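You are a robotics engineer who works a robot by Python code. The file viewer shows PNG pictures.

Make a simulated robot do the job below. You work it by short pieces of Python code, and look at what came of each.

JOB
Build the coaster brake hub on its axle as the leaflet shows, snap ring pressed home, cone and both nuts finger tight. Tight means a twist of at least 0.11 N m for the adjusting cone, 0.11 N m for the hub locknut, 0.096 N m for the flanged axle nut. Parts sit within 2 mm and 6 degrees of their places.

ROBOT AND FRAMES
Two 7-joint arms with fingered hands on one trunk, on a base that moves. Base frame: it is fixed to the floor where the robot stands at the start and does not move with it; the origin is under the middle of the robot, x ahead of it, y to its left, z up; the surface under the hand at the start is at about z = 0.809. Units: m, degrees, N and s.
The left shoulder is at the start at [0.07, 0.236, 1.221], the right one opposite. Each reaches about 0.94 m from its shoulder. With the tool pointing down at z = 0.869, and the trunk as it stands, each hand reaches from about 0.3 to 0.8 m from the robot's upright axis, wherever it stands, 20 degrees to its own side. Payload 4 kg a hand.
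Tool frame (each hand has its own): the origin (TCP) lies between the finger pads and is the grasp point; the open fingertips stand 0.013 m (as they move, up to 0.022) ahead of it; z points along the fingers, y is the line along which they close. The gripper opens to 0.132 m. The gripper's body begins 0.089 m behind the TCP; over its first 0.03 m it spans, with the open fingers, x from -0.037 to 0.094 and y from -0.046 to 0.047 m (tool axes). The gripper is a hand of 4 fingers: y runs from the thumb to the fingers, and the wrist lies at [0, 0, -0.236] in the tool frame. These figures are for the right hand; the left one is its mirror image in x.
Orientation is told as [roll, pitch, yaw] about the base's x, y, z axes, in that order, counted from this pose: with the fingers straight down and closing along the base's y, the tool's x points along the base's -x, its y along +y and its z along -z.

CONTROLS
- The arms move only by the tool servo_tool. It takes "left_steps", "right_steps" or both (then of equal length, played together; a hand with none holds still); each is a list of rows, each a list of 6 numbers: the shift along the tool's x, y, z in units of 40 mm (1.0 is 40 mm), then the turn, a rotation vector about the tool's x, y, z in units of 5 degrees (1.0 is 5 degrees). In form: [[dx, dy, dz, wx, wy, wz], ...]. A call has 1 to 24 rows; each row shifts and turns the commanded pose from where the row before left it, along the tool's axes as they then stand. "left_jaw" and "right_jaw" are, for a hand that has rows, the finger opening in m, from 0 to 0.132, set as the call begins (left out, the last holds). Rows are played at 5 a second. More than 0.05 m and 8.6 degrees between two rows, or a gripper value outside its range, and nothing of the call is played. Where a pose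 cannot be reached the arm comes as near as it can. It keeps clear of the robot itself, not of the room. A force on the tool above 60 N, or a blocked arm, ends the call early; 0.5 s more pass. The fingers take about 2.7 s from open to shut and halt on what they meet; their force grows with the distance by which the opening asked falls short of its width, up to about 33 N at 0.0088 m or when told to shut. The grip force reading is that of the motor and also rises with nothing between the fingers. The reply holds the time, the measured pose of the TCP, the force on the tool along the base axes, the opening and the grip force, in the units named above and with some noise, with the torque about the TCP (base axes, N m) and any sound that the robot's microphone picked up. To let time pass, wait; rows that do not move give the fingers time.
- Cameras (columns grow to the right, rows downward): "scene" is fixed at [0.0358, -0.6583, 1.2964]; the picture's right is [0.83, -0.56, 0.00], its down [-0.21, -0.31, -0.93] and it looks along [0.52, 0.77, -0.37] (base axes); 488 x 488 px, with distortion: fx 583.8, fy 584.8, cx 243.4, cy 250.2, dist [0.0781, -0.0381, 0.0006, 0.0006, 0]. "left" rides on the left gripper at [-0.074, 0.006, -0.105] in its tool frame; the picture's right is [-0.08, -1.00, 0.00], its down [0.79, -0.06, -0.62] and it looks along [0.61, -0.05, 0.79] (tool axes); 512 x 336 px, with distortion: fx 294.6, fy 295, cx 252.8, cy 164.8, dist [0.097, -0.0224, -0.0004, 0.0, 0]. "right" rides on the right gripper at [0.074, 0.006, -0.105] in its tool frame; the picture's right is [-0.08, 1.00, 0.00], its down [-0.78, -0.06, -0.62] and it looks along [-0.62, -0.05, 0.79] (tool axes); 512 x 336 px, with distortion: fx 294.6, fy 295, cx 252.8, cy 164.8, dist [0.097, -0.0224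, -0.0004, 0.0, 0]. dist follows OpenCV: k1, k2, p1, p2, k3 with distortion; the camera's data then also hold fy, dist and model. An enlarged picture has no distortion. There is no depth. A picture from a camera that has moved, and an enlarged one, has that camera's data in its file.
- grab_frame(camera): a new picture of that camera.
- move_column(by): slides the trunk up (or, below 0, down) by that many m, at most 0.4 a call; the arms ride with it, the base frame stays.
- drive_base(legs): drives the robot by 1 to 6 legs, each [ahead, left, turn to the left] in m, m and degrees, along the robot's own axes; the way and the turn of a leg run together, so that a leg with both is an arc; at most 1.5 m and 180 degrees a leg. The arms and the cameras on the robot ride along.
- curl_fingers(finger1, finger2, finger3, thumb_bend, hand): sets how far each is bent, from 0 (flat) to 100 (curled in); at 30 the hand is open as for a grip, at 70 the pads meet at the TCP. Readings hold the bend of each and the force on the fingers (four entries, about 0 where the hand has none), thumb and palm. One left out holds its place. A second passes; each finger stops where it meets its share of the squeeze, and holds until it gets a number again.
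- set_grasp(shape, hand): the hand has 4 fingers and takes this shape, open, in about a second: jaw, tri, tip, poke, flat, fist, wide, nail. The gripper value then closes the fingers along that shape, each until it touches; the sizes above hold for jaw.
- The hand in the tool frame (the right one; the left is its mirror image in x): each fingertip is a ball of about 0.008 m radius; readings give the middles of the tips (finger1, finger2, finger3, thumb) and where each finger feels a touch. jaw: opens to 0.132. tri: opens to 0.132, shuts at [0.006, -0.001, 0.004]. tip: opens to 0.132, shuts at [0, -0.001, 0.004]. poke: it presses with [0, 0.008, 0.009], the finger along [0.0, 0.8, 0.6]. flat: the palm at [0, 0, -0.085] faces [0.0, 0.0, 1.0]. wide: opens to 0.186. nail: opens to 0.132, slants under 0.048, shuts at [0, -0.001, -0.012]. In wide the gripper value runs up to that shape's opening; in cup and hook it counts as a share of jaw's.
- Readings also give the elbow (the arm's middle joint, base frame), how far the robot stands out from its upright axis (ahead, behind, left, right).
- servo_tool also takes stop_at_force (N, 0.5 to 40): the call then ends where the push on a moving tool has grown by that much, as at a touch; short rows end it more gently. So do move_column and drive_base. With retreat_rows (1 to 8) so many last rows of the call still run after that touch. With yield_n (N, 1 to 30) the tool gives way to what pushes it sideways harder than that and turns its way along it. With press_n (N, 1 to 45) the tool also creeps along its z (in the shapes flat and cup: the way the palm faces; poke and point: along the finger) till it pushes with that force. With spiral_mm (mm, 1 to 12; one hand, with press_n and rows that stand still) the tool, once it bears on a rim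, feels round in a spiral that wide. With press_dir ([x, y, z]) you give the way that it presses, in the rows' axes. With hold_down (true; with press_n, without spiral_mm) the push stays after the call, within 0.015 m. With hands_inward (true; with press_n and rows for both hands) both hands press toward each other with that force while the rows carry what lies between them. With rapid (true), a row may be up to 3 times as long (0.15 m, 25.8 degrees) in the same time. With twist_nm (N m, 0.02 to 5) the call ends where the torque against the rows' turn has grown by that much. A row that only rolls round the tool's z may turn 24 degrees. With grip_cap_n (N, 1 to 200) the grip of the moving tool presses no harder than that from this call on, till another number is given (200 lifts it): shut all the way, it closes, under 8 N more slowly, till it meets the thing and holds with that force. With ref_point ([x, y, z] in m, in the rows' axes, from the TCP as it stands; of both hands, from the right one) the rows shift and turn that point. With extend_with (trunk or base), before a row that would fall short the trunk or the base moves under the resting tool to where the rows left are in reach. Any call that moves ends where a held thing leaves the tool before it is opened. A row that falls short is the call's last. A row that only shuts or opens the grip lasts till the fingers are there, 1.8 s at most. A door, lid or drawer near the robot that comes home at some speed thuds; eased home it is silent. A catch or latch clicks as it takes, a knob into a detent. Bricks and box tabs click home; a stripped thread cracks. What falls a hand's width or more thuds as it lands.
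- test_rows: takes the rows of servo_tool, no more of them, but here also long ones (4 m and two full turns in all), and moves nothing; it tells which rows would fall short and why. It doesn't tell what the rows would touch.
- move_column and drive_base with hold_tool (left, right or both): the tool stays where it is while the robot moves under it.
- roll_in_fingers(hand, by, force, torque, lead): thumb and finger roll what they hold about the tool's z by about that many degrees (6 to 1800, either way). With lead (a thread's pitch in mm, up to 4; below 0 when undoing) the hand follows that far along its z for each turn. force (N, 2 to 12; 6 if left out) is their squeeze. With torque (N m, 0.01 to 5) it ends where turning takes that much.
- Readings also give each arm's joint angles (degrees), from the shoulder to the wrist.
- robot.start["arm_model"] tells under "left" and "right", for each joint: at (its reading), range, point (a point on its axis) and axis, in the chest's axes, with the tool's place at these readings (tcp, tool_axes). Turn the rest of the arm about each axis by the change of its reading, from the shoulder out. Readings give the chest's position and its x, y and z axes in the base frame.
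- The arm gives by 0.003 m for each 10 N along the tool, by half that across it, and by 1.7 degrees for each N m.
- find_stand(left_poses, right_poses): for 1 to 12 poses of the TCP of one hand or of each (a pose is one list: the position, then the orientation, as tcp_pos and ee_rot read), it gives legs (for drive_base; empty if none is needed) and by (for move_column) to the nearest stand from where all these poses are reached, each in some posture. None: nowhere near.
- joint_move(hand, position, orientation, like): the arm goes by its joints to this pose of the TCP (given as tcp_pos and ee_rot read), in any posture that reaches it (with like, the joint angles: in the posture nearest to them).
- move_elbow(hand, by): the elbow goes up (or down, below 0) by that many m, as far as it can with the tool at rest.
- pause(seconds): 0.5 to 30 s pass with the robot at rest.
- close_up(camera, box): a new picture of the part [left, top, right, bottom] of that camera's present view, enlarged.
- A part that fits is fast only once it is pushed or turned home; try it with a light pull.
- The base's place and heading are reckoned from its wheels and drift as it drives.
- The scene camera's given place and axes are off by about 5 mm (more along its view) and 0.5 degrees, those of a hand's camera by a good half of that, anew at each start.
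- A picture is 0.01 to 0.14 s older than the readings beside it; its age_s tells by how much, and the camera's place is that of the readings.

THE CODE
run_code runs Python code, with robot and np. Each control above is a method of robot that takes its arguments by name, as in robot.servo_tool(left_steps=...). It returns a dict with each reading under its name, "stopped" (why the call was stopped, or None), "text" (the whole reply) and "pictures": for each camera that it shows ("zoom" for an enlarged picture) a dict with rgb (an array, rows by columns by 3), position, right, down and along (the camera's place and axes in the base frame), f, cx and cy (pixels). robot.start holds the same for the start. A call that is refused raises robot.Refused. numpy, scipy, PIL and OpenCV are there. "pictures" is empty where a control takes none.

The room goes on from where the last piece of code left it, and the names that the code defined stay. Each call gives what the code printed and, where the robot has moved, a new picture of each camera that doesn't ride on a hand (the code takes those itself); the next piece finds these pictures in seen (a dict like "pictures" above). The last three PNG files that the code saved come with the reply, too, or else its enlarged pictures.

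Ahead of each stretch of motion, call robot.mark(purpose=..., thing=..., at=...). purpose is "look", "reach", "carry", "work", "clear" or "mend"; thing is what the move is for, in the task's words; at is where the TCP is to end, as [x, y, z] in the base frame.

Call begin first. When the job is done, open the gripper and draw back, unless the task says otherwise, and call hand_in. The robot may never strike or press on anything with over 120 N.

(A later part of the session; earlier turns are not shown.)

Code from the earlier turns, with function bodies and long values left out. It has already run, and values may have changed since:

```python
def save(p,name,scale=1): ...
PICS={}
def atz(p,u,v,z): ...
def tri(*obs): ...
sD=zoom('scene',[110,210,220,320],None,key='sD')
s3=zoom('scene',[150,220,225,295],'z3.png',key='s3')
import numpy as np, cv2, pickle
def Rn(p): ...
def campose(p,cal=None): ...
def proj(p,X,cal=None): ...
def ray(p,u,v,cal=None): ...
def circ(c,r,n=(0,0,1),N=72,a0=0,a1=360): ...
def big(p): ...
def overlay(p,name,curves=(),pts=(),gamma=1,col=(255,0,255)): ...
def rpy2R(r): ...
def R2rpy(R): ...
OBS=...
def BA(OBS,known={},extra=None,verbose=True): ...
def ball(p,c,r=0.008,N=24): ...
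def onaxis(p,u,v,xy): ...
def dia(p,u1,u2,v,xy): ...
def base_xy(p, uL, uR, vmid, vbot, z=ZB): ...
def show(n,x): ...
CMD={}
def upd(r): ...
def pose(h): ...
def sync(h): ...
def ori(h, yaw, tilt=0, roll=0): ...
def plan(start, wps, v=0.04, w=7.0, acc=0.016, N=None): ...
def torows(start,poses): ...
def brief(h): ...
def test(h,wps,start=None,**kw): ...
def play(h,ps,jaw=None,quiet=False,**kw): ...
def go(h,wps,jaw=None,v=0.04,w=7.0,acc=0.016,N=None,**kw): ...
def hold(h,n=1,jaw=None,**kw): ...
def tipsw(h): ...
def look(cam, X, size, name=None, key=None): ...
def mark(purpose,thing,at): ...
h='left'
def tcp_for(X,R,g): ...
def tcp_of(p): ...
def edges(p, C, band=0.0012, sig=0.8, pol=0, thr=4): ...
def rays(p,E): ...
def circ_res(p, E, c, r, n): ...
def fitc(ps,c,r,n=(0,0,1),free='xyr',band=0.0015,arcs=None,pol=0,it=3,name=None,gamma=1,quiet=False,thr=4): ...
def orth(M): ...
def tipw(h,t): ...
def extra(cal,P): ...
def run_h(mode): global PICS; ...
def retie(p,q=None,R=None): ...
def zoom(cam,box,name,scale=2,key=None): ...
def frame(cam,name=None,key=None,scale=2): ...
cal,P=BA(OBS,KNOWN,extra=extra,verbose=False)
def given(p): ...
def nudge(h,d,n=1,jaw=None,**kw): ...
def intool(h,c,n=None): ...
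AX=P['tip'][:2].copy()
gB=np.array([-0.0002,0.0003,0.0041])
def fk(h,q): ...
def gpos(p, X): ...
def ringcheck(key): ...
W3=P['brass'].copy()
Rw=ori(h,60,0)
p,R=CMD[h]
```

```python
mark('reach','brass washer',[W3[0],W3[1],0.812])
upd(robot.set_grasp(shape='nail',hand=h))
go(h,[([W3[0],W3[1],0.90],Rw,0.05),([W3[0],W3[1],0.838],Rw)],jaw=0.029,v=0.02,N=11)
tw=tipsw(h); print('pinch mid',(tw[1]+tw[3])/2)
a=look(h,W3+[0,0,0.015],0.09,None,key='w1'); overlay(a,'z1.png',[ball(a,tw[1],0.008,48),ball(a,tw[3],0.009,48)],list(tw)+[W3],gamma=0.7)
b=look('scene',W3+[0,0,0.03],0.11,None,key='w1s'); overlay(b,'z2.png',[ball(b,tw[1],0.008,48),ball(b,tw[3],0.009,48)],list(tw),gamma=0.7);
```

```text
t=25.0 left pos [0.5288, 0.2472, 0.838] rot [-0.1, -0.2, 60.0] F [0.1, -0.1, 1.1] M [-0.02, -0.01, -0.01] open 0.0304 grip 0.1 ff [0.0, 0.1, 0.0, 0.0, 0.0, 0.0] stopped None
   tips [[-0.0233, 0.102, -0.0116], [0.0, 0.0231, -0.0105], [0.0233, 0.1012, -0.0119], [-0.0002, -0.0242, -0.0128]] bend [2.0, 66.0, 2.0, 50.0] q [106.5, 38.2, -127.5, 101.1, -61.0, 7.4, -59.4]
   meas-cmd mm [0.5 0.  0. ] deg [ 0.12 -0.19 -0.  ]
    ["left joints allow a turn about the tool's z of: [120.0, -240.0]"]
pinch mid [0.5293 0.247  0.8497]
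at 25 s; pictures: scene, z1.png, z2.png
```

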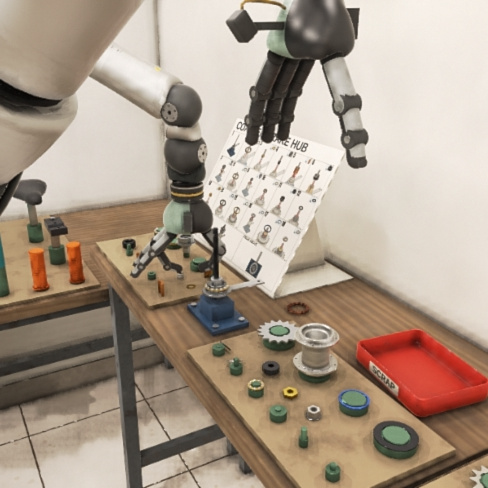

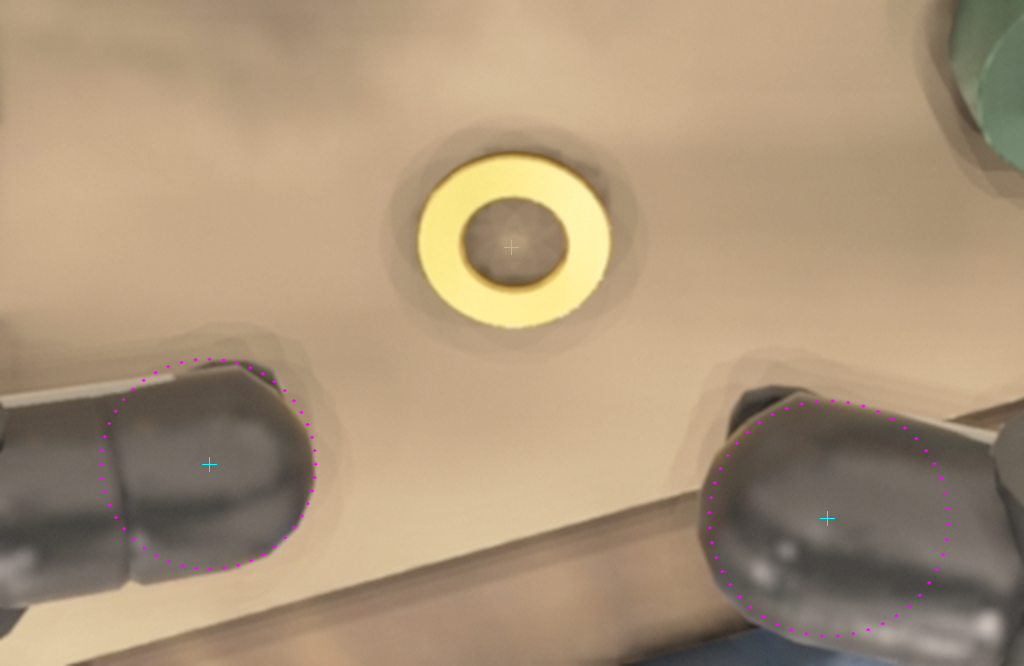

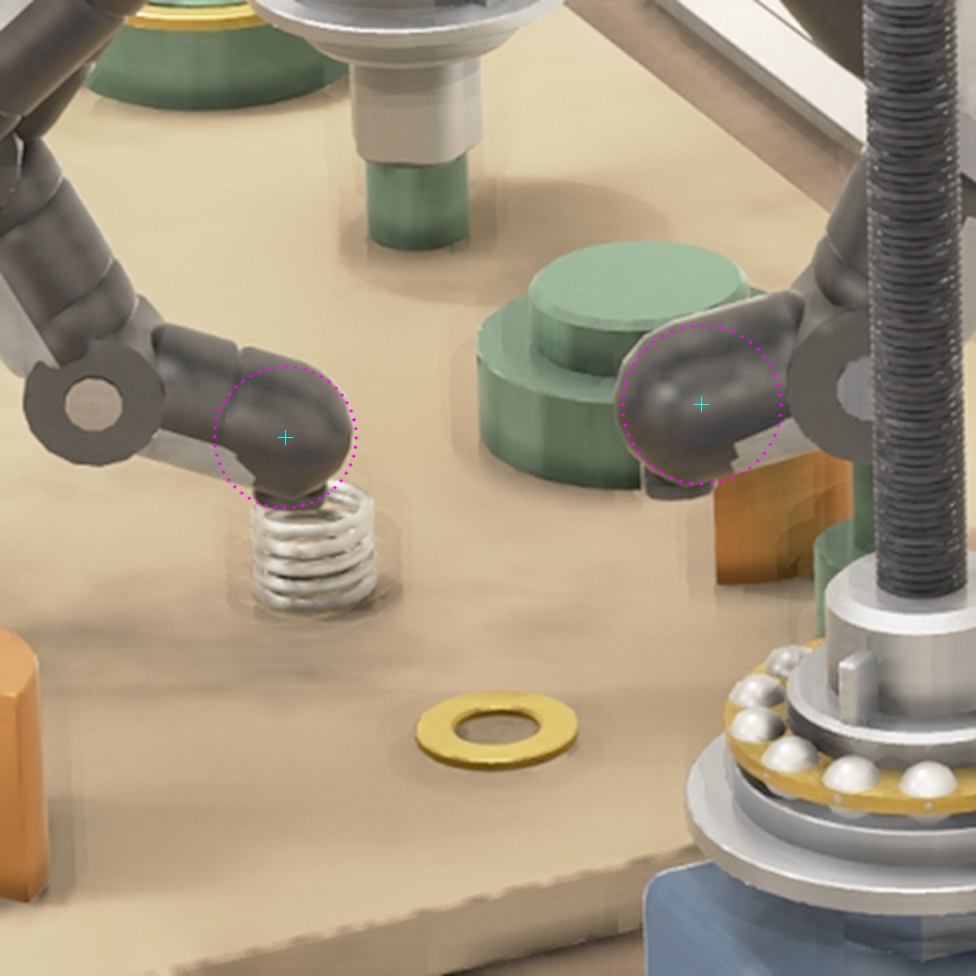

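```python
cw,rw,_=fitc(a,atz(a,514,240,0.8115),0.0093,band=0.0007)
fitc(a,cw,0.005,band=0.0005,arcs=[[(-30,150)]])
p,R=pose(h); d=cw[:2]-(p+R@[0,-0.0003,-0.002])[:2]; print(d)
p,R=CMD[h]
go(h,[(np.r_[p[:2]+d,0.8125],R)],v=0.012)
keep=CMD[h]
hold(h,5,press_n=3)
tw=tipsw(h)
a=look(h,W3,0.07,None,key='w2'); overlay(a,'z1.png',[],list(tw)+[W3],gamma=0.7)
b=look('scene',W3+[0,0,0.01],0.08,'z2.png',key='w2s')
cw,rw,_=fitc(a,cw,0.0093,band=0.002,free='xy'); print(intool(h,cw))
```

```text
circle [0.5286 0.2473 0.8115] dia 18.34 n [0. 0. 1.] pts 121 inl 117 med 0.04
circle [0.5286 0.2472 0.8115] dia 10.41 n [0. 0. 1.] pts 61 inl 61 med 0.03
[-0.0004  0.0002]
t=26.1 left pos [0.5287, 0.2462, 0.8122] rot [-0.1, -0.1, 60.0] F [0.3, -0.2, 0.8] M [-0.01, -0.04, 0.0] open 0.0304 grip 0.1 ff [0.0, 0.0, 0.0, 0.0, 0.0, 0.0] stopped None
   tips [[-0.0233, 0.102, -0.0116], [0.0, 0.0231, -0.0105], [0.0233, 0.1012, -0.0119], [-0.0002, -0.0242, -0.0128]] bend [2.0, 66.0, 2.0, 50.0] q [101.1, 38.6, -124.4, 98.8, -61.5, 4.3, -61.3]
   meas-cmd mm [ 0.8 -1.2 -0.3] deg [ 0.04 -0.14 -0.  ]
    ["left joints allow a turn about the tool's z of: [120.0, -240.0]"]
t=27.4 left pos [0.5284, 0.246, 0.8064] rot [-0.1, -0.2, 60.0] F [-0.7, -0.1, -0.5] M [0.0, 0.03, -0.01] open 0.0304 grip 0.0 ff [0.0, 0.0, 0.0, 0.1, 0.0, 0.1] stopped None
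   tips [[-0.0233, 0.102, -0.0116], [0.0, 0.0231, -0.0105], [0.0233, 0.1012, -0.0119], [-0.0002, -0.0242, -0.0128]] bend [2.0, 66.0, 2.0, 50.0] q [100.4, 38.5, -124.6, 98.4, -61.0, 3.9, -61.5]
   meas-cmd mm [0. 0. 0.] deg [0. 0. 0.]
    ["left joints allow a turn about the tool's z of: [120.0, -240.0]"]
circle [0.5285 0.2465 0.8115] dia 18.60 n [0. 0. 1.] pts 121 inl 75 med 0.11
[-0.0005  0.0002 -0.0051]
at 27 s; pictures: scene, z1.png, z2.png
```

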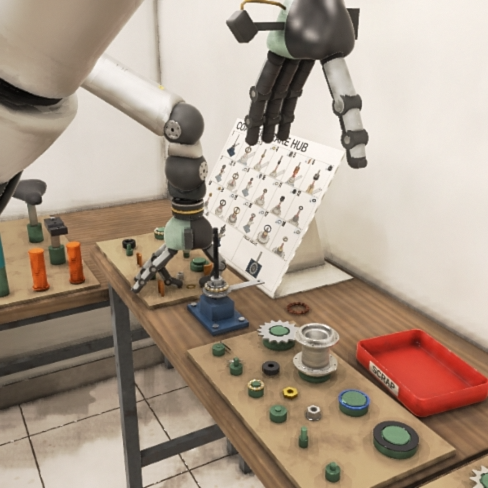

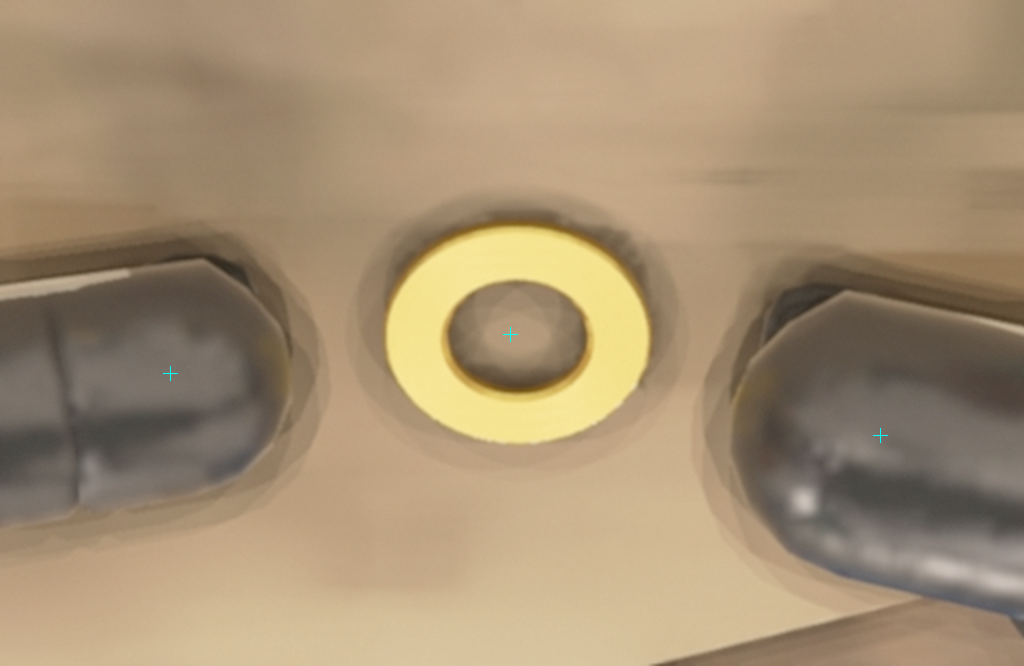

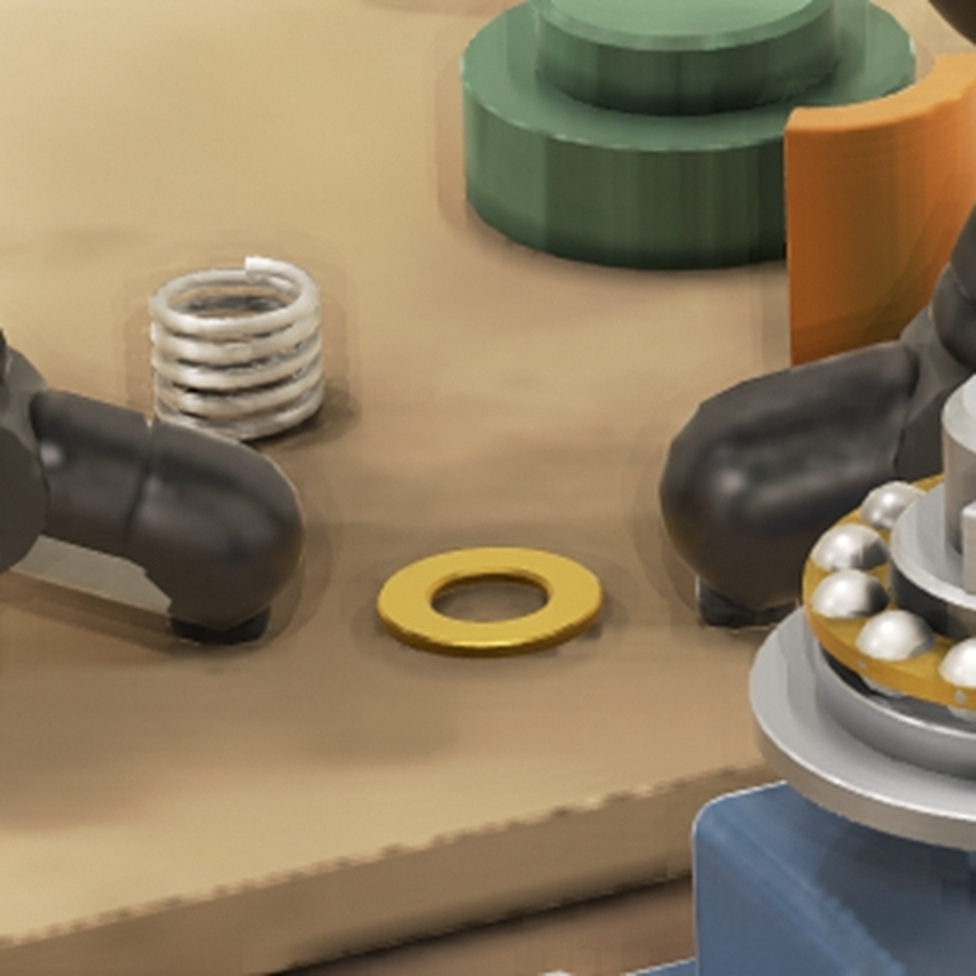

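```python
hold(h,4,press_n=3)
hold(h,8,jaw=0.0,press_n=3,grip_cap_n=5)
tw=tipsw(h)
a=look(h,W3,0.07,None,key='w3'); overlay(a,'z1.png',[],list(tw)+[W3],gamma=0.7)
b=look('scene',W3+[0,0,0.01],0.06,'z2.png',key='w3s')
```

```text
t=28.4 left pos [0.528, 0.2471, 0.8053] rot [-0.1, -0.2, 60.0] F [-0.8, 0.2, 3.2] M [0.0, 0.0, -0.05] open 0.0304 grip 0.0 ff [0.0, 2.3, 0.0, 0.0, 0.8, 0.0] stopped None
   tips [[-0.0233, 0.102, -0.0116], [-0.0003, 0.0219, -0.0113], [0.0233, 0.1012, -0.0119], [0.0006, -0.0239, -0.0137]] bend [2.0, 66.0, 2.0, 50.0] q [100.3, 38.4, -124.6, 98.4, -61.0, 3.8, -61.5]
   meas-cmd mm [0. 0. 0.] deg [0. 0. 0.]
    ["left joints allow a turn about the tool's z of: [120.0, -240.0]"]
t=30.5 left pos [0.5269, 0.2477, 0.8067] rot [0.6, 0.0, 60.1] F [-1.6, 0.9, 4.4] M [0.23, 0.45, 0.0] open 0.0108 grip 5.5 ff [2.5, 4.3, 3.2, 0.1, 4.5, 0.0] stopped None
   tips [[-0.023, 0.0973, -0.0073], [-0.0001, 0.0119, -0.012], [0.0229, 0.0971, -0.0066], [0.0005, -0.0181, -0.0118]] bend [6.0, 72.0, 6.0, 55.0] q [100.3, 38.0, -124.6, 97.9, -61.6, 4.5, -61.5]
   meas-cmd mm [0. 0. 0.] deg [0. 0. 0.]
    ["left joints allow a turn about the tool's z of: [120.0, -240.0]"]
at 31 s; pictures: scene, z1.png, z2.png
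```

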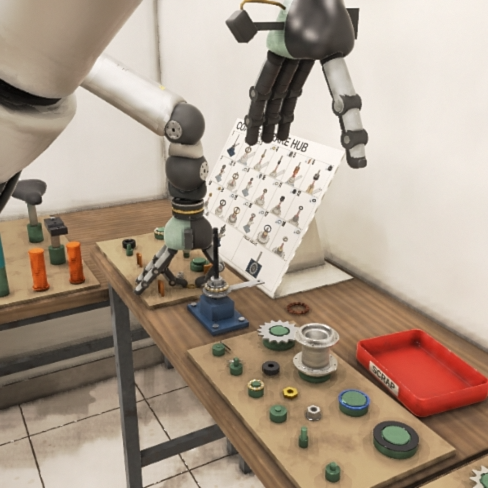

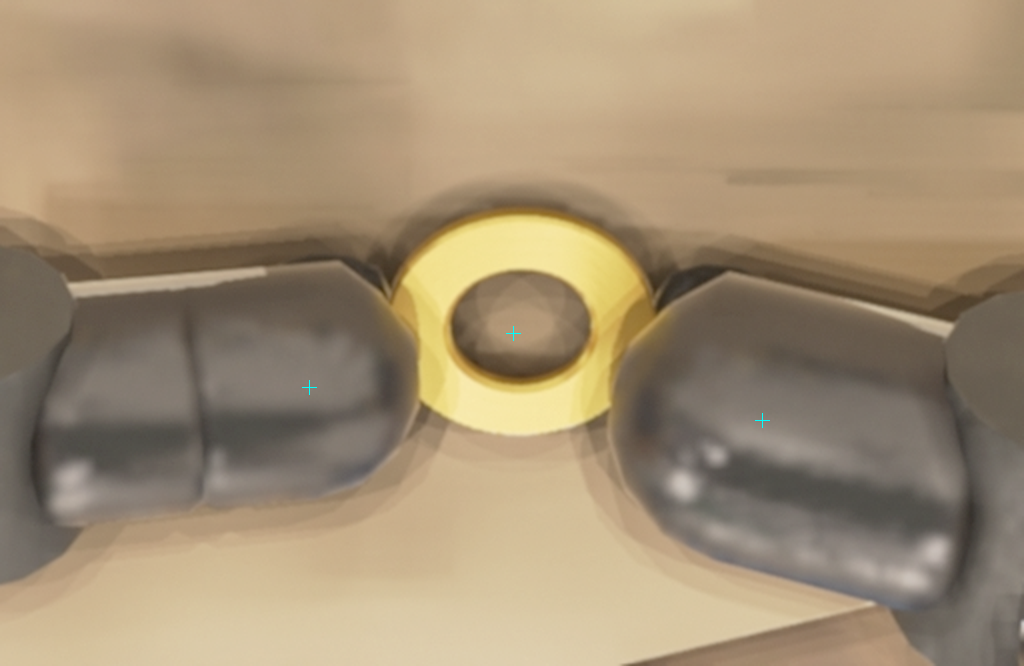

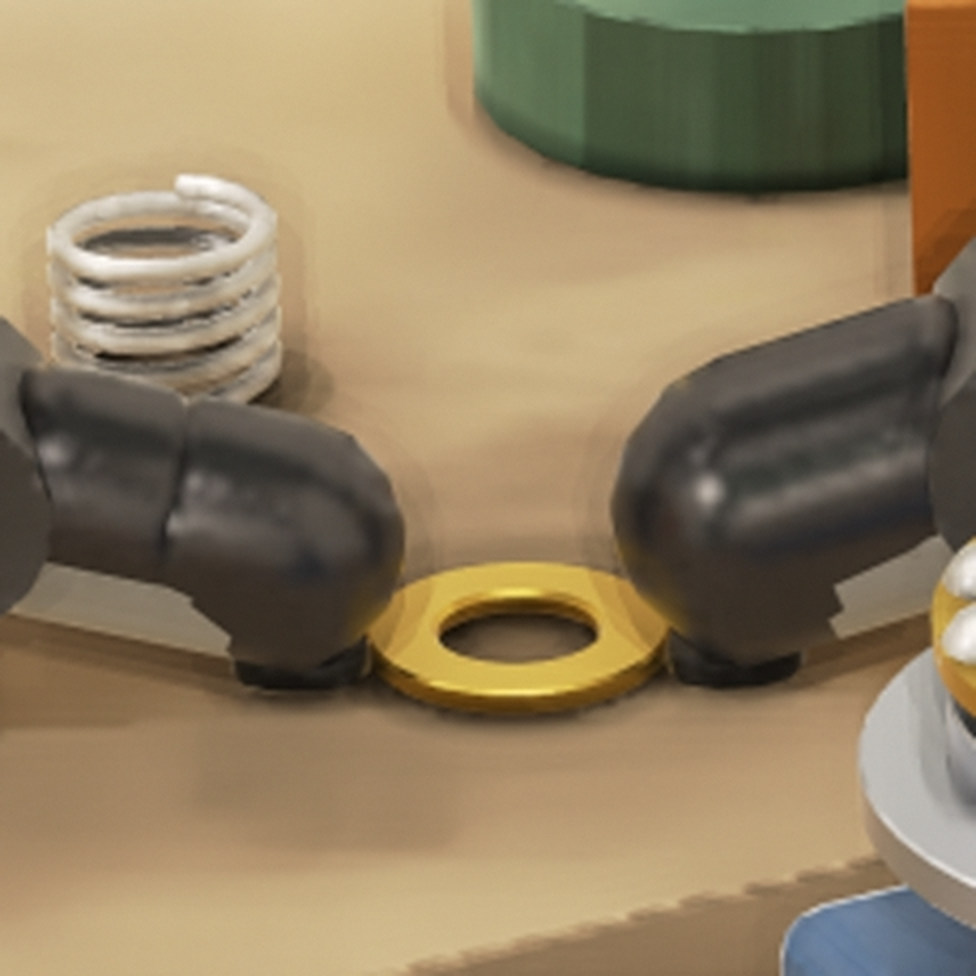

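```python
gW=np.array([0,-0.003,-0.0035])
mark('carry','brass washer',[AX[0],AX[1],0.892])
p,R=CMD[h]
go(h,[(p+[0,0,0.035],Rw,0.01,0.008),(p+[-0.002,-0.02,0.13],Rw,0.05),(tcp_for([AX[0]+0.004,AX[1]+0.04,0.992],Rw,gW),Rw,0.025),(tcp_for(np.r_[AX,0.979],Rw,gW),Rw)],v=0.035)
p,R=pose(h); cW=p+R@gW
a=look(h,cW,0.05,None,key='w4'); overlay(a,'z1.png',[circ(cW,0.0092),circ(P['tip'],0.0035)],gamma=0.7)
b=look('scene',cW-[0,0,0.003],0.05,None,key='w4s'); overlay(b,'z2.png',[circ(cW,0.0092),circ(P['tip'],0.0035)],gamma=0.7);
```

```text
t=34.0 left pos [0.5105, 0.1262, 0.974] rot [-0.8, 0.2, 60.1] F [0.5, -0.3, -0.6] M [-0.02, -0.01, -0.01] open 0.0107 grip 4.9 ff [0.1, 4.4, 0.1, 0.1, 4.3, 0.0] stopped None
   tips [[-0.0228, 0.0882, -0.0017], [-0.0001, 0.0119, -0.012], [0.0234, 0.0921, -0.0031], [0.0005, -0.0181, -0.0118]] bend [16.0, 73.0, 12.0, 55.0] q [117.5, 27.4, -114.9, 106.6, -71.3, 19.4, -42.6]
   meas-cmd mm [ 0.1 -2.2 -1.5] deg [-0.57 -0.59  0.1 ]
    ["left joints allow a turn about the tool's z of: [140.0, -210.0]"]
at 34 s; pictures: scene, z1.png, z2.png
```

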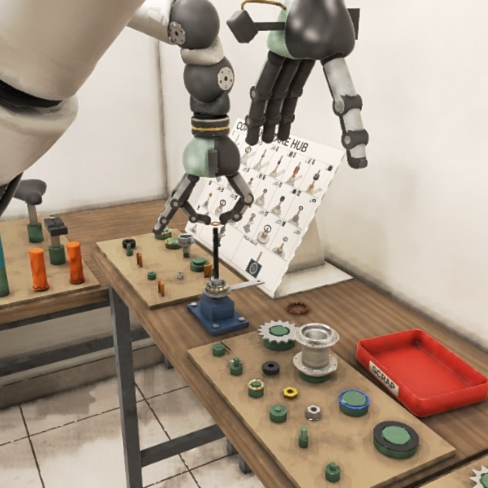

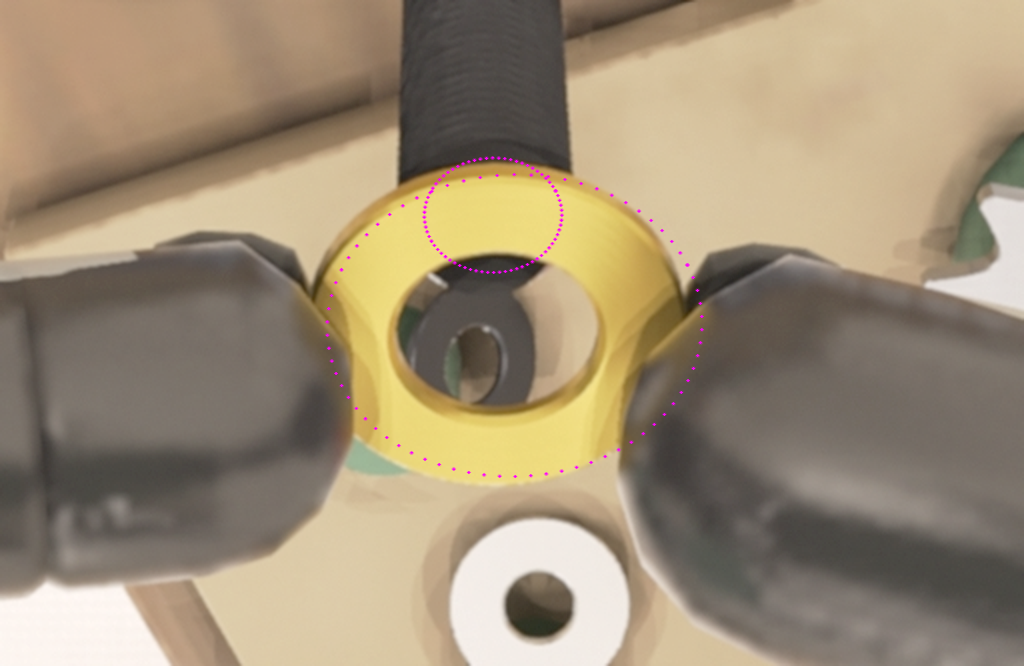

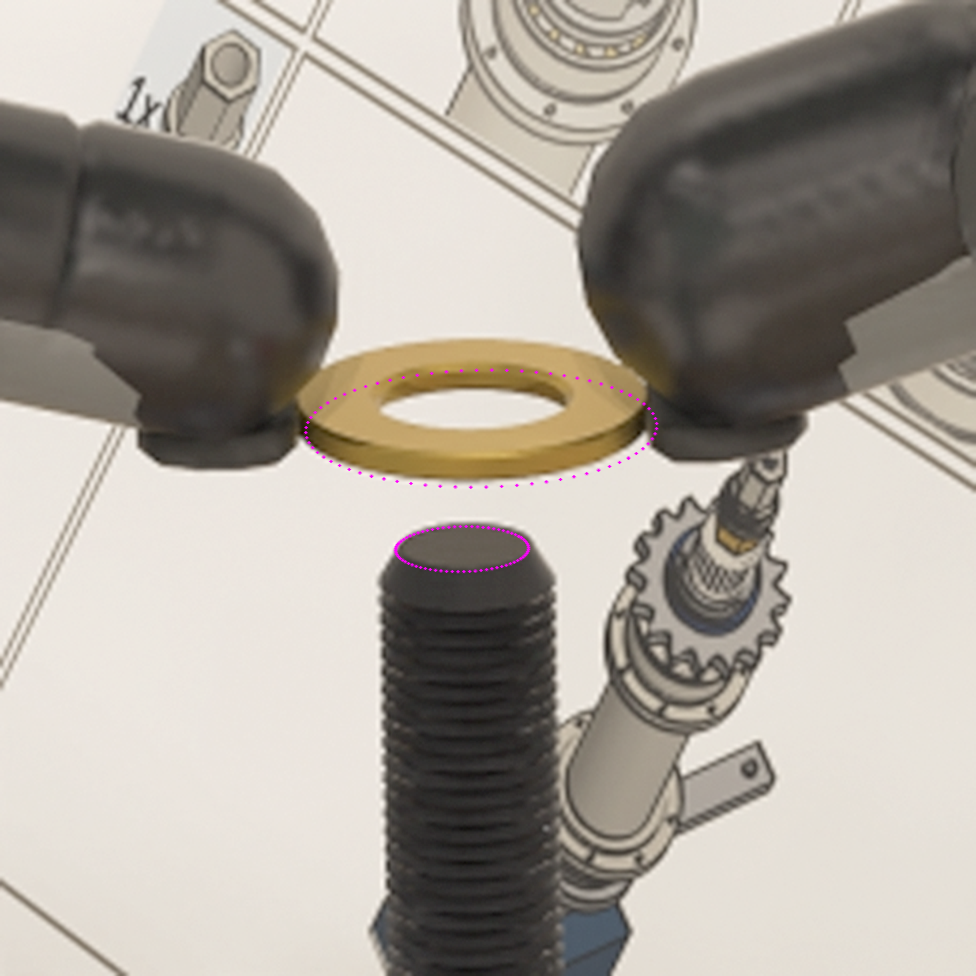

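```python
tw_,e1=tri((a,498,333),(b,473,394)); tt,e2=tri((a,486.5,231),(b,466,546))
print(tw_,e1,tt,e2,(tt-tw_)*1000, intool(h,tw_))
OBS['tip'].append(('w4s',466,546))
for k in ('h1s',): print(proj(PICS[k],P['tip']))
print(proj(b,P['tip']),proj(b,P['tip']+[0,0,0.008]))
```

```text
[0.513  0.1259 0.9791] [0.3, 0.3] [0.5126 0.1263 0.9705] [0.2, 0.2] [-0.3622  0.3752 -8.508 ] [-0.001  -0.0024 -0.005 ]
[474.8025 670.4244]
[461.6172 548.5342] [458.5202 405.2379]
at 34 s; pictures: none, as the robot has not moved
```

```python
p,R=CMD[h]; d=np.array([-0.00036,0.00038,0])
r=go(h,[(p+d+[0,0,-0.004],R,0.001),(p+d+[0,0,-0.016],R)],v=0.003,stop_at_force=2.5)
if not r['stopped']:
    p,R=CMD[h]
    r=go(h,[(p+[0,0,-0.066],R)],v=0.01,yield_n=1.5)
p,R=pose(h); cW=p+R@gW
a=look(h,cW,0.06,'z1.png'); b=look('scene',cW+[0,0,0.03],0.13,'z2.png')
```

```text
t=35.6 left pos [0.5108, 0.1272, 0.9638] rot [-0.8, 0.2, 60.1] F [-0.9, -1.3, 1.3] M [0.01, -0.01, 0.01] open 0.01 grip 5.0 ff [0.1, 3.8, 0.0, 0.0, 9.4, 0.0] stopped stopped in row 6 (left hand): the force on the tool changed by as much as was asked; the commanded pose now lies on the row's line, as far along as the tool got
   tips [[-0.0228, 0.0882, -0.0017], [-0.0004, 0.0108, -0.0119], [0.0234, 0.0921, -0.0031], [0.0001, -0.017, -0.0126]] bend [16.0, 73.0, 12.0, 55.0] q [116.5, 27.6, -115.2, 106.7, -70.9, 18.3, -42.6]
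   meas-cmd mm [0. 0. 0.] deg [0. 0. 0.]
    ["left joints allow a turn about the tool's z of: [140.0, -210.0]", "stopped in row 6 (left hand): the force on the tool changed by as much as was asked; the commanded pose now lies on the row's line, as far along as the tool got"]
at 36 s; pictures: scene, z1.png, z2.png
```

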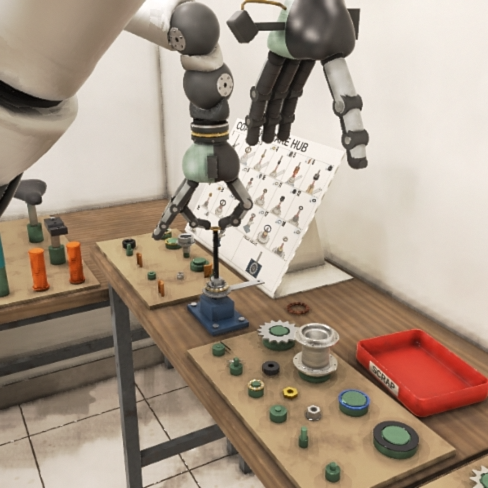

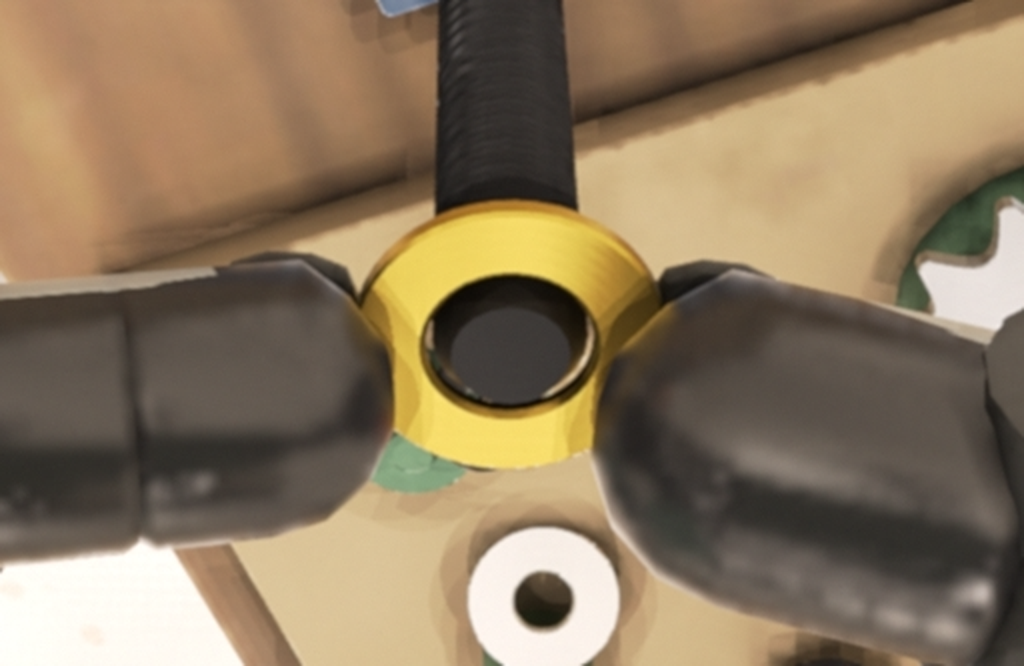

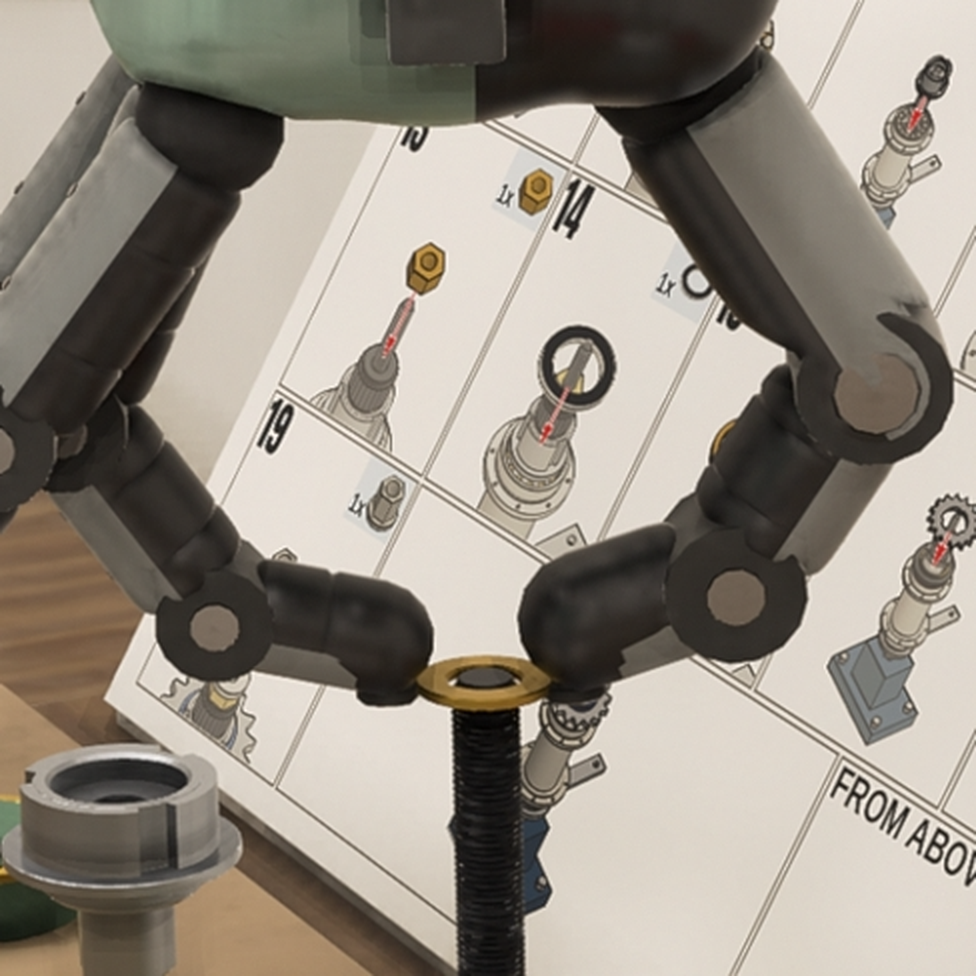

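```python
a=look(h,P['tip'],0.035,'z1.png',key='w5'); b=look('scene',P['tip'],0.035,'z2.png',key='w5s')
```

```text
at 36 s; pictures: z1.png, z2.png
```

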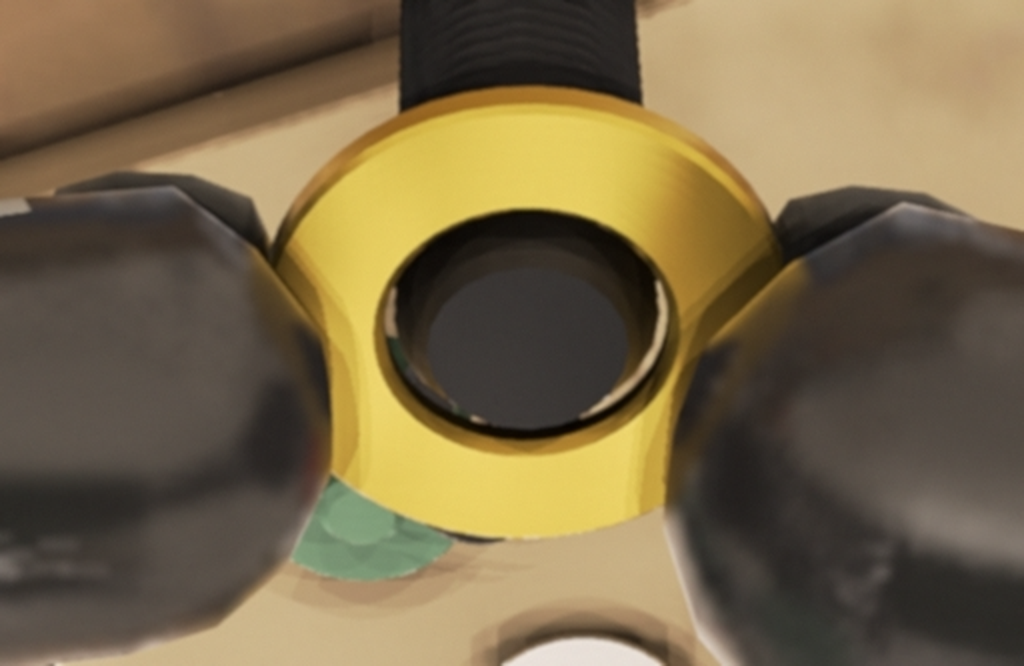

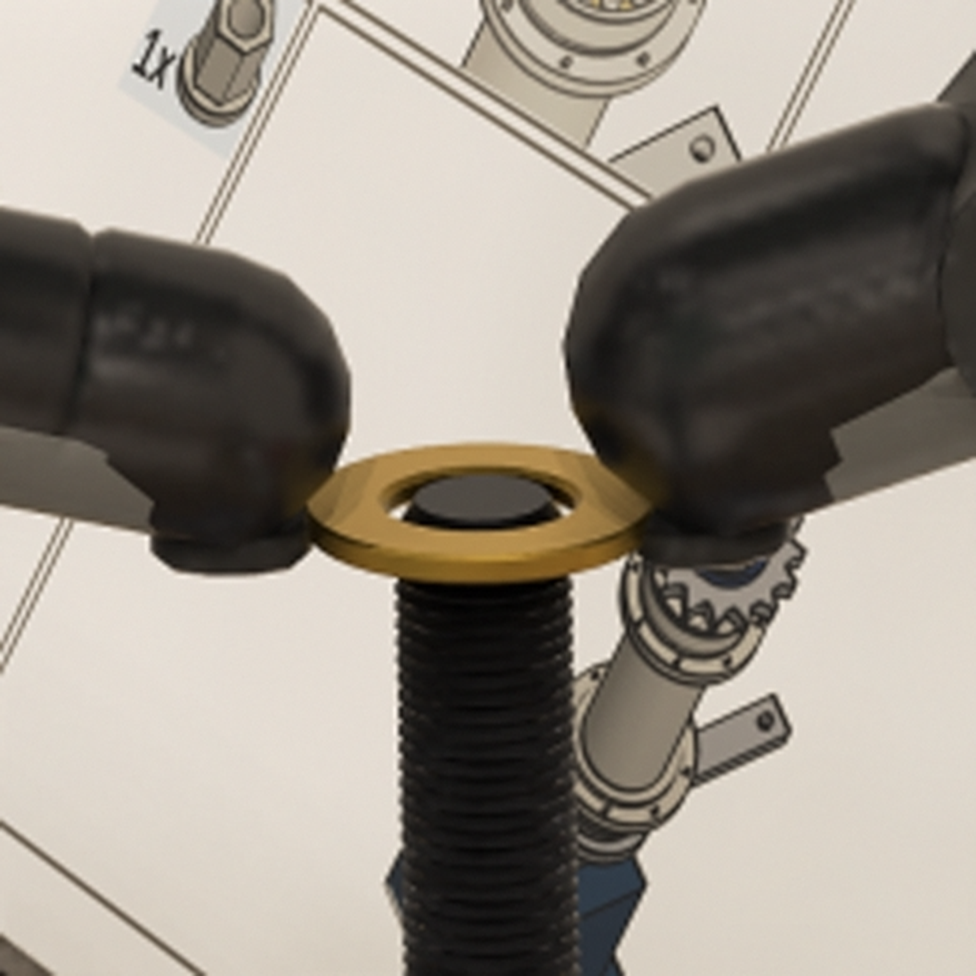

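```python
tw_,e1=tri((a,527,331),(b,482,498)); tt,e2=tri((a,528,349),(b,483,497)); print((tt-tw_)*1000)
p,R=CMD[h]; d=np.array([-0.00045,-0.00075,0])
r=go(h,[(p+d+[0,0,-0.0003],R,0.0005),(p+d+[0,0,-0.009],R)],v=0.002,stop_at_force=3)
if not r['stopped']:
    p,R=CMD[h]
    r=go(h,[(p+[0,0,-0.063],R)],v=0.01,yield_n=1.5)
p,R=pose(h); cW=p+R@gW
a=look(h,cW,0.06,'z1.png'); b=look('scene',cW+[0,0,0.03],0.13,'z2.png')
```

```text
[-0.2337 -0.5246  0.2619]
t=37.0 left pos [0.5102, 0.128, 0.9551] rot [-0.8, 0.2, 60.1] F [1.4, -1.1, 1.6] M [-0.01, -0.03, -0.02] open 0.01 grip 4.7 ff [0.0, 3.7, 0.0, 0.1, 10.8, 0.1] stopped None
   tips [[-0.0228, 0.0882, -0.0017], [-0.0004, 0.0108, -0.0119], [0.0234, 0.0921, -0.0031], [0.0001, -0.017, -0.0126]] bend [16.0, 73.0, 12.0, 55.0] q [115.5, 27.6, -115.5, 106.9, -70.3, 17.2, -42.4]
   meas-cmd mm [-0.2  1.5  0.3] deg [0. 0. 0.]
    ["left joints allow a turn about the tool's z of: [140.0, -210.0]"]
t=38.8 left pos [0.5092, 0.1273, 0.8919] rot [-0.7, 0.2, 60.1] F [0.9, -0.9, -0.1] M [0.03, 0.03, 0.03] open 0.01 grip 5.2 ff [0.1, 3.8, 0.0, 0.0, 10.9, 0.1] stopped None
   tips [[-0.0228, 0.0882, -0.0017], [-0.0004, 0.0108, -0.0119], [0.0234, 0.0921, -0.0031], [0.0001, -0.017, -0.0126]] bend [16.0, 73.0, 12.0, 55.0] q [108.6, 26.6, -118.0, 105.3, -66.4, 10.4, -42.9]
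   meas-cmd mm [0. 0. 0.] deg [0. 0. 0.]
    ["left joints allow a turn about the tool's z of: [140.0, -220.0]"]
at 39 s; pictures: scene, z1.png, z2.png
```

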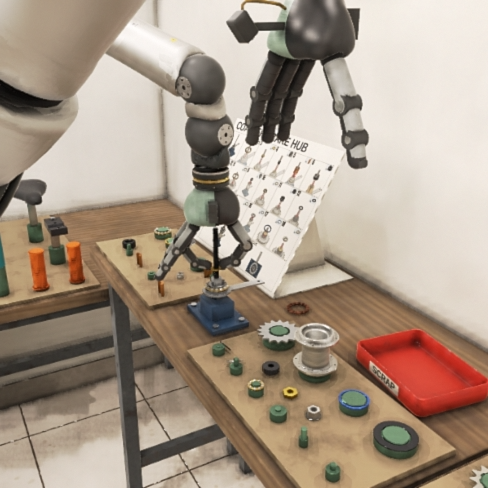

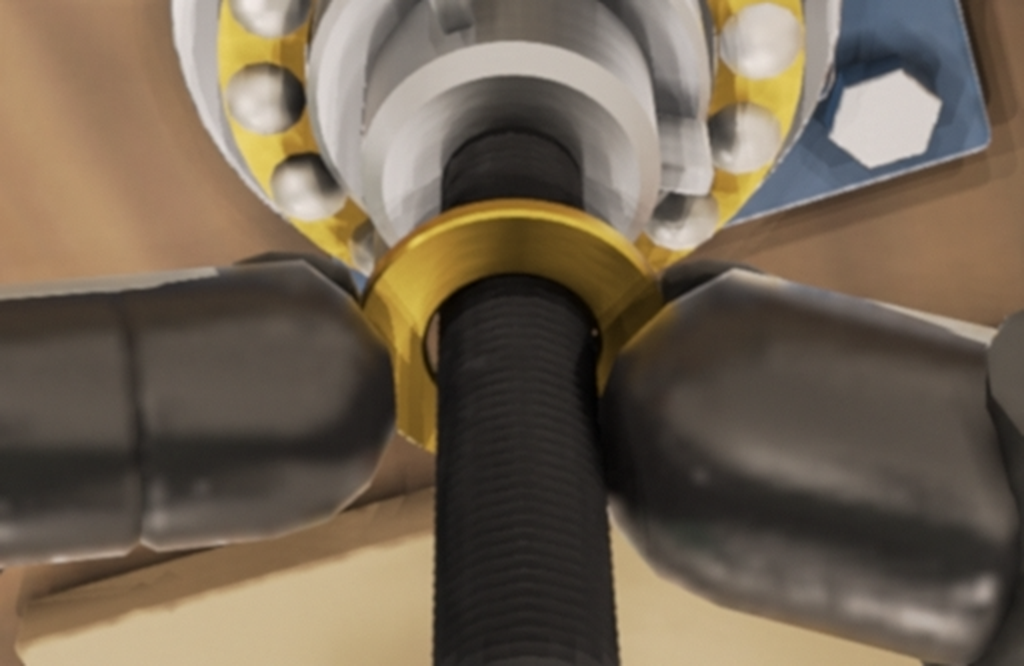

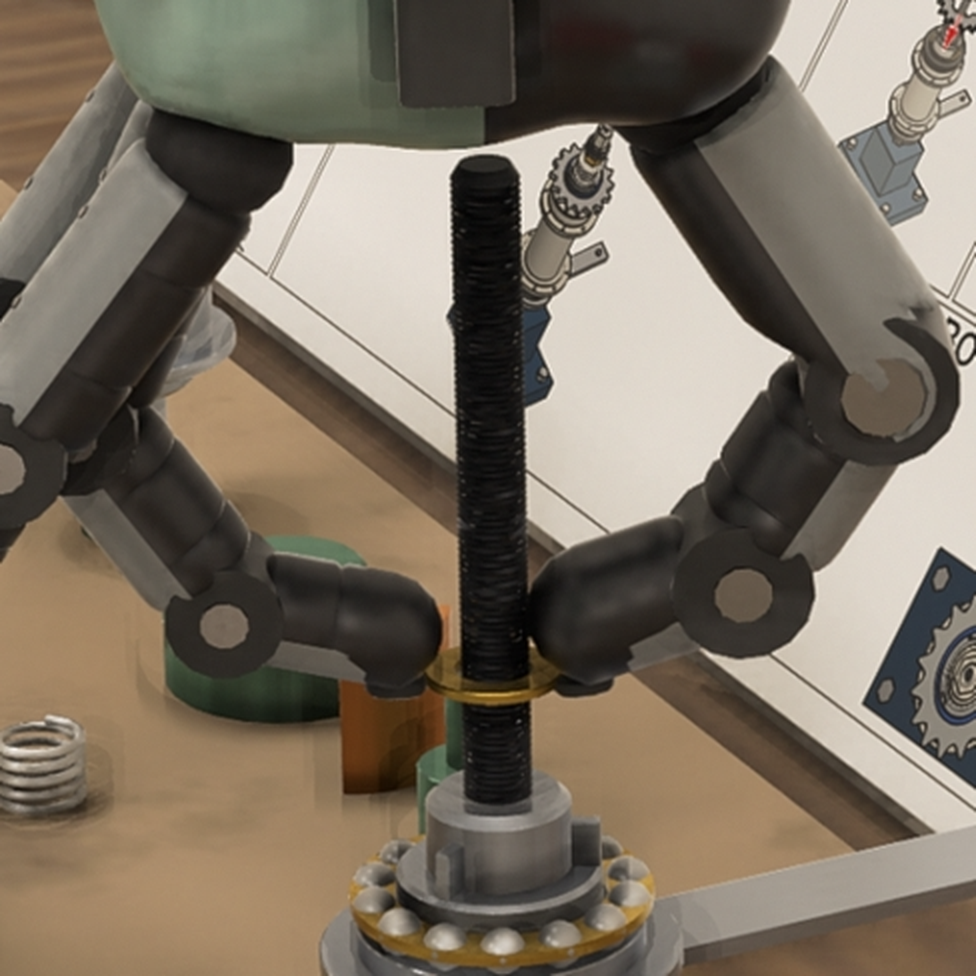

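```python
lib4=r'''
def _ik2(b,d,l1,l2,sg):
    v=d-b; L=np.linalg.norm(v); L=min(L,l1+l2-1e-5); a=(l1*l1-l2*l2+L*L)/(2*L); hh=np.sqrt(max(l1*l1-a*a,0)); u=v/np.linalg.norm(v)
    return b+a*u+sg*hh*np.array([u[1],-u[0]])
def chain(tip,ang,thumb):
    s=-1 if thumb else 1; tip=np.array([s*tip[0],tip[1]]); l3=0.0215 if thumb else 0.0235
    dip=tip+l3*np.array([np.sin(np.radians(ang)),-np.cos(np.radians(ang))]); b=np.array([0.035,-0.088])
    pip=_ik2(b,dip,0.047 if thumb else 0.044,0.0338,1)
    return [np.array([s*q[0],q[1]]) for q in (b,pip,dip,tip)]
def handballs(h,op,shape='tip',idle=(1,26)):
    out=[]
    def add(x,ch,r,nm):
        for i in range(3):
            for u in np.linspace(0,1,5):
                q=ch[i]+(ch[i+1]-ch[i])*u; out.append((np.array([x,q[0],q[1]]),r+(0.0032 if (u==0) else 0),nm))
    ang=np.interp(op,[0,0.037,0.054,0.132],[55,45,36,-15]); z=0.0046
    if shape=='nail' and op<0.048: ang=75; z=-0.012
    add(0,chain((op/2+0.008,z),ang,False),0.0082,'f2'); add(0,chain((-op/2-0.0095,z),ang,True),0.0098,'th')
    for x in (-0.023,0.023):
        if shape=='jaw': add(x,chain((op/2+0.008,z),ang,False),0.0082,'side')
        else:
            for b in idle: add(x,chain((np.interp(b,[1,26],[0.103,0.0788]),np.interp(b,[1,8,26],[-0.0125,-0.007,0.004])),np.interp(b,[1,26],[-45,-20]),False),0.0082,'idle%d'%b)
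    sg=-1 if h=='left' else 1
    for x in (-0.022,0,0.022):
        for y in (-0.028,0,0.028):
            for z in (-0.103,-0.13): out.append((np.array([x,y,z]),0.018,'palm'))
    out.append((np.array([sg*0.08,0.006,-0.11]),0.021,'cam')); out.append((np.array([-sg*0.04,0,-0.115]),0.016,'box'))
    return out
def clear(h,p,R,op,shape='tip',skip=(),idle=(1,26),top=5):
    res={}
    for q,r,nm in handballs(h,op,shape,idle):
        w=p+R@q
        for k,(x,y,rad,zt) in OBST.items():
            if k in skip: continue
            d=np.hypot(max(np.hypot(w[0]-x,w[1]-y)-rad,0),max(w[2]-zt,0))-r
            if k not in res or d<res[k][0]: res[k]=(d,nm)
        if 'board' not in skip and nm not in('f2','th'):
            d=w[2]-r-0.8103
            if 'board' not in res or d<res['board'][0]: res['board']=(d,nm)
        if w[1]>0.10:
            d=(0.637+0.078*(w[1]-0.13)+0.40*(w[2]-0.80)-w[0])*0.93-r
            if 'leaf' not in res or d<res['leaf'][0]: res['leaf']=(d,nm)
    return [(k,round(v[0]*1000,1),v[1]) for k,v in sorted(res.items(),key=lambda kv:kv[1][0])[:top]]
'''
exec(lib4)
mark('clear','brass washer',[0.515,0.15,0.985])
hold(h,2,jaw=0.03)
p,R=CMD[h]
go(h,[(p+[0,0,0.098],R,0.02),([0.522,0.22,0.985],ori(h,110))],v=0.035)
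b=look('scene',np.r_[AX,0.875],0.06,'z2.png')
print(P['sh3a'],P['sh3c'],P['shA1'],P['shA2'],P['shB1'],P['shB2'],P['pegw'],P['pegcl'])
print('springpeg',atz(PICS['fa'],746,588,0.8345),'spring',base_xy(s3,347,441,754,773,0.8103),'driver',base_xy(s3,435,514,476,492,0.8103),'spacer',base_xy(sD,491,640,318,349,0.8103),'b2',base_xy(s3,57,282,212,255,0.8103))
frame(h,'z1.png',key='k1');
```

```text
t=40.7 left pos [0.5092, 0.1274, 0.8921] rot [-0.8, 0.2, 60.1] F [0.7, 0.0, -0.3] M [-0.01, 0.0, -0.04] open 0.0299 grip 0.1 ff [0.0, 0.0, 0.0, 0.0, 0.1, 0.0] stopped None
   tips [[-0.0232, 0.1024, -0.0119], [-0.0002, 0.0227, -0.011], [0.0231, 0.1013, -0.0105], [-0.0005, -0.0245, -0.0118]] bend [2.0, 66.0, 3.0, 50.0] q [108.6, 26.7, -118.0, 105.4, -66.4, 10.4, -42.9]
   meas-cmd mm [0.  0.1 0.2] deg [-0.05 -0.09  0.  ]
    ["left joints allow a turn about the tool's z of: [140.0, -220.0]"]
t=43.9 left pos [0.5236, 0.2203, 0.9877] rot [0.2, 0.0, 109.8] F [0.0, 1.0, -1.0] M [-0.01, -0.02, -0.01] open 0.0299 grip 0.1 ff [0.1, 0.0, 0.0, 0.0, 0.1, 0.0] stopped None
   tips [[-0.0232, 0.1024, -0.0119], [-0.0002, 0.0227, -0.011], [0.0222, 0.1031, -0.0125], [-0.0005, -0.0245, -0.0118]] bend [2.0, 66.0, 1.0, 50.0] q [121.7, 37.6, -120.6, 105.9, -73.6, 20.9, -5.6]
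   meas-cmd mm [1.6 0.3 2.7] deg [-0.07  0.19 -0.2 ]
    ["left joints allow a turn about the tool's z of: [170.0, -180.0]"]
[0.5703 0.2683 0.8357] [0.5931 0.2728 0.8354] [0.4617 0.2421 0.8358] [0.4639 0.2588 0.8358] [0.4859 0.3898 0.8359] [0.4876 0.4064 0.8359] [0.4827 0.3251 0.8241] [0.4967 0.464  0.834 ]
springpeg [0.5798 0.2448 0.8345] spring (array([0.5303, 0.295 ]), np.float64(0.014348653722623974)) driver (array([0.5941, 0.3849]), np.float64(0.013129744861237325)) spacer (array([0.6   , 0.4552]), np.float64(0.03783832692178638)) b2 (array([0.608 , 0.5251]), np.float64(0.04054477123748832))
at 44 s; pictures: scene, z2.png, z1.png
```

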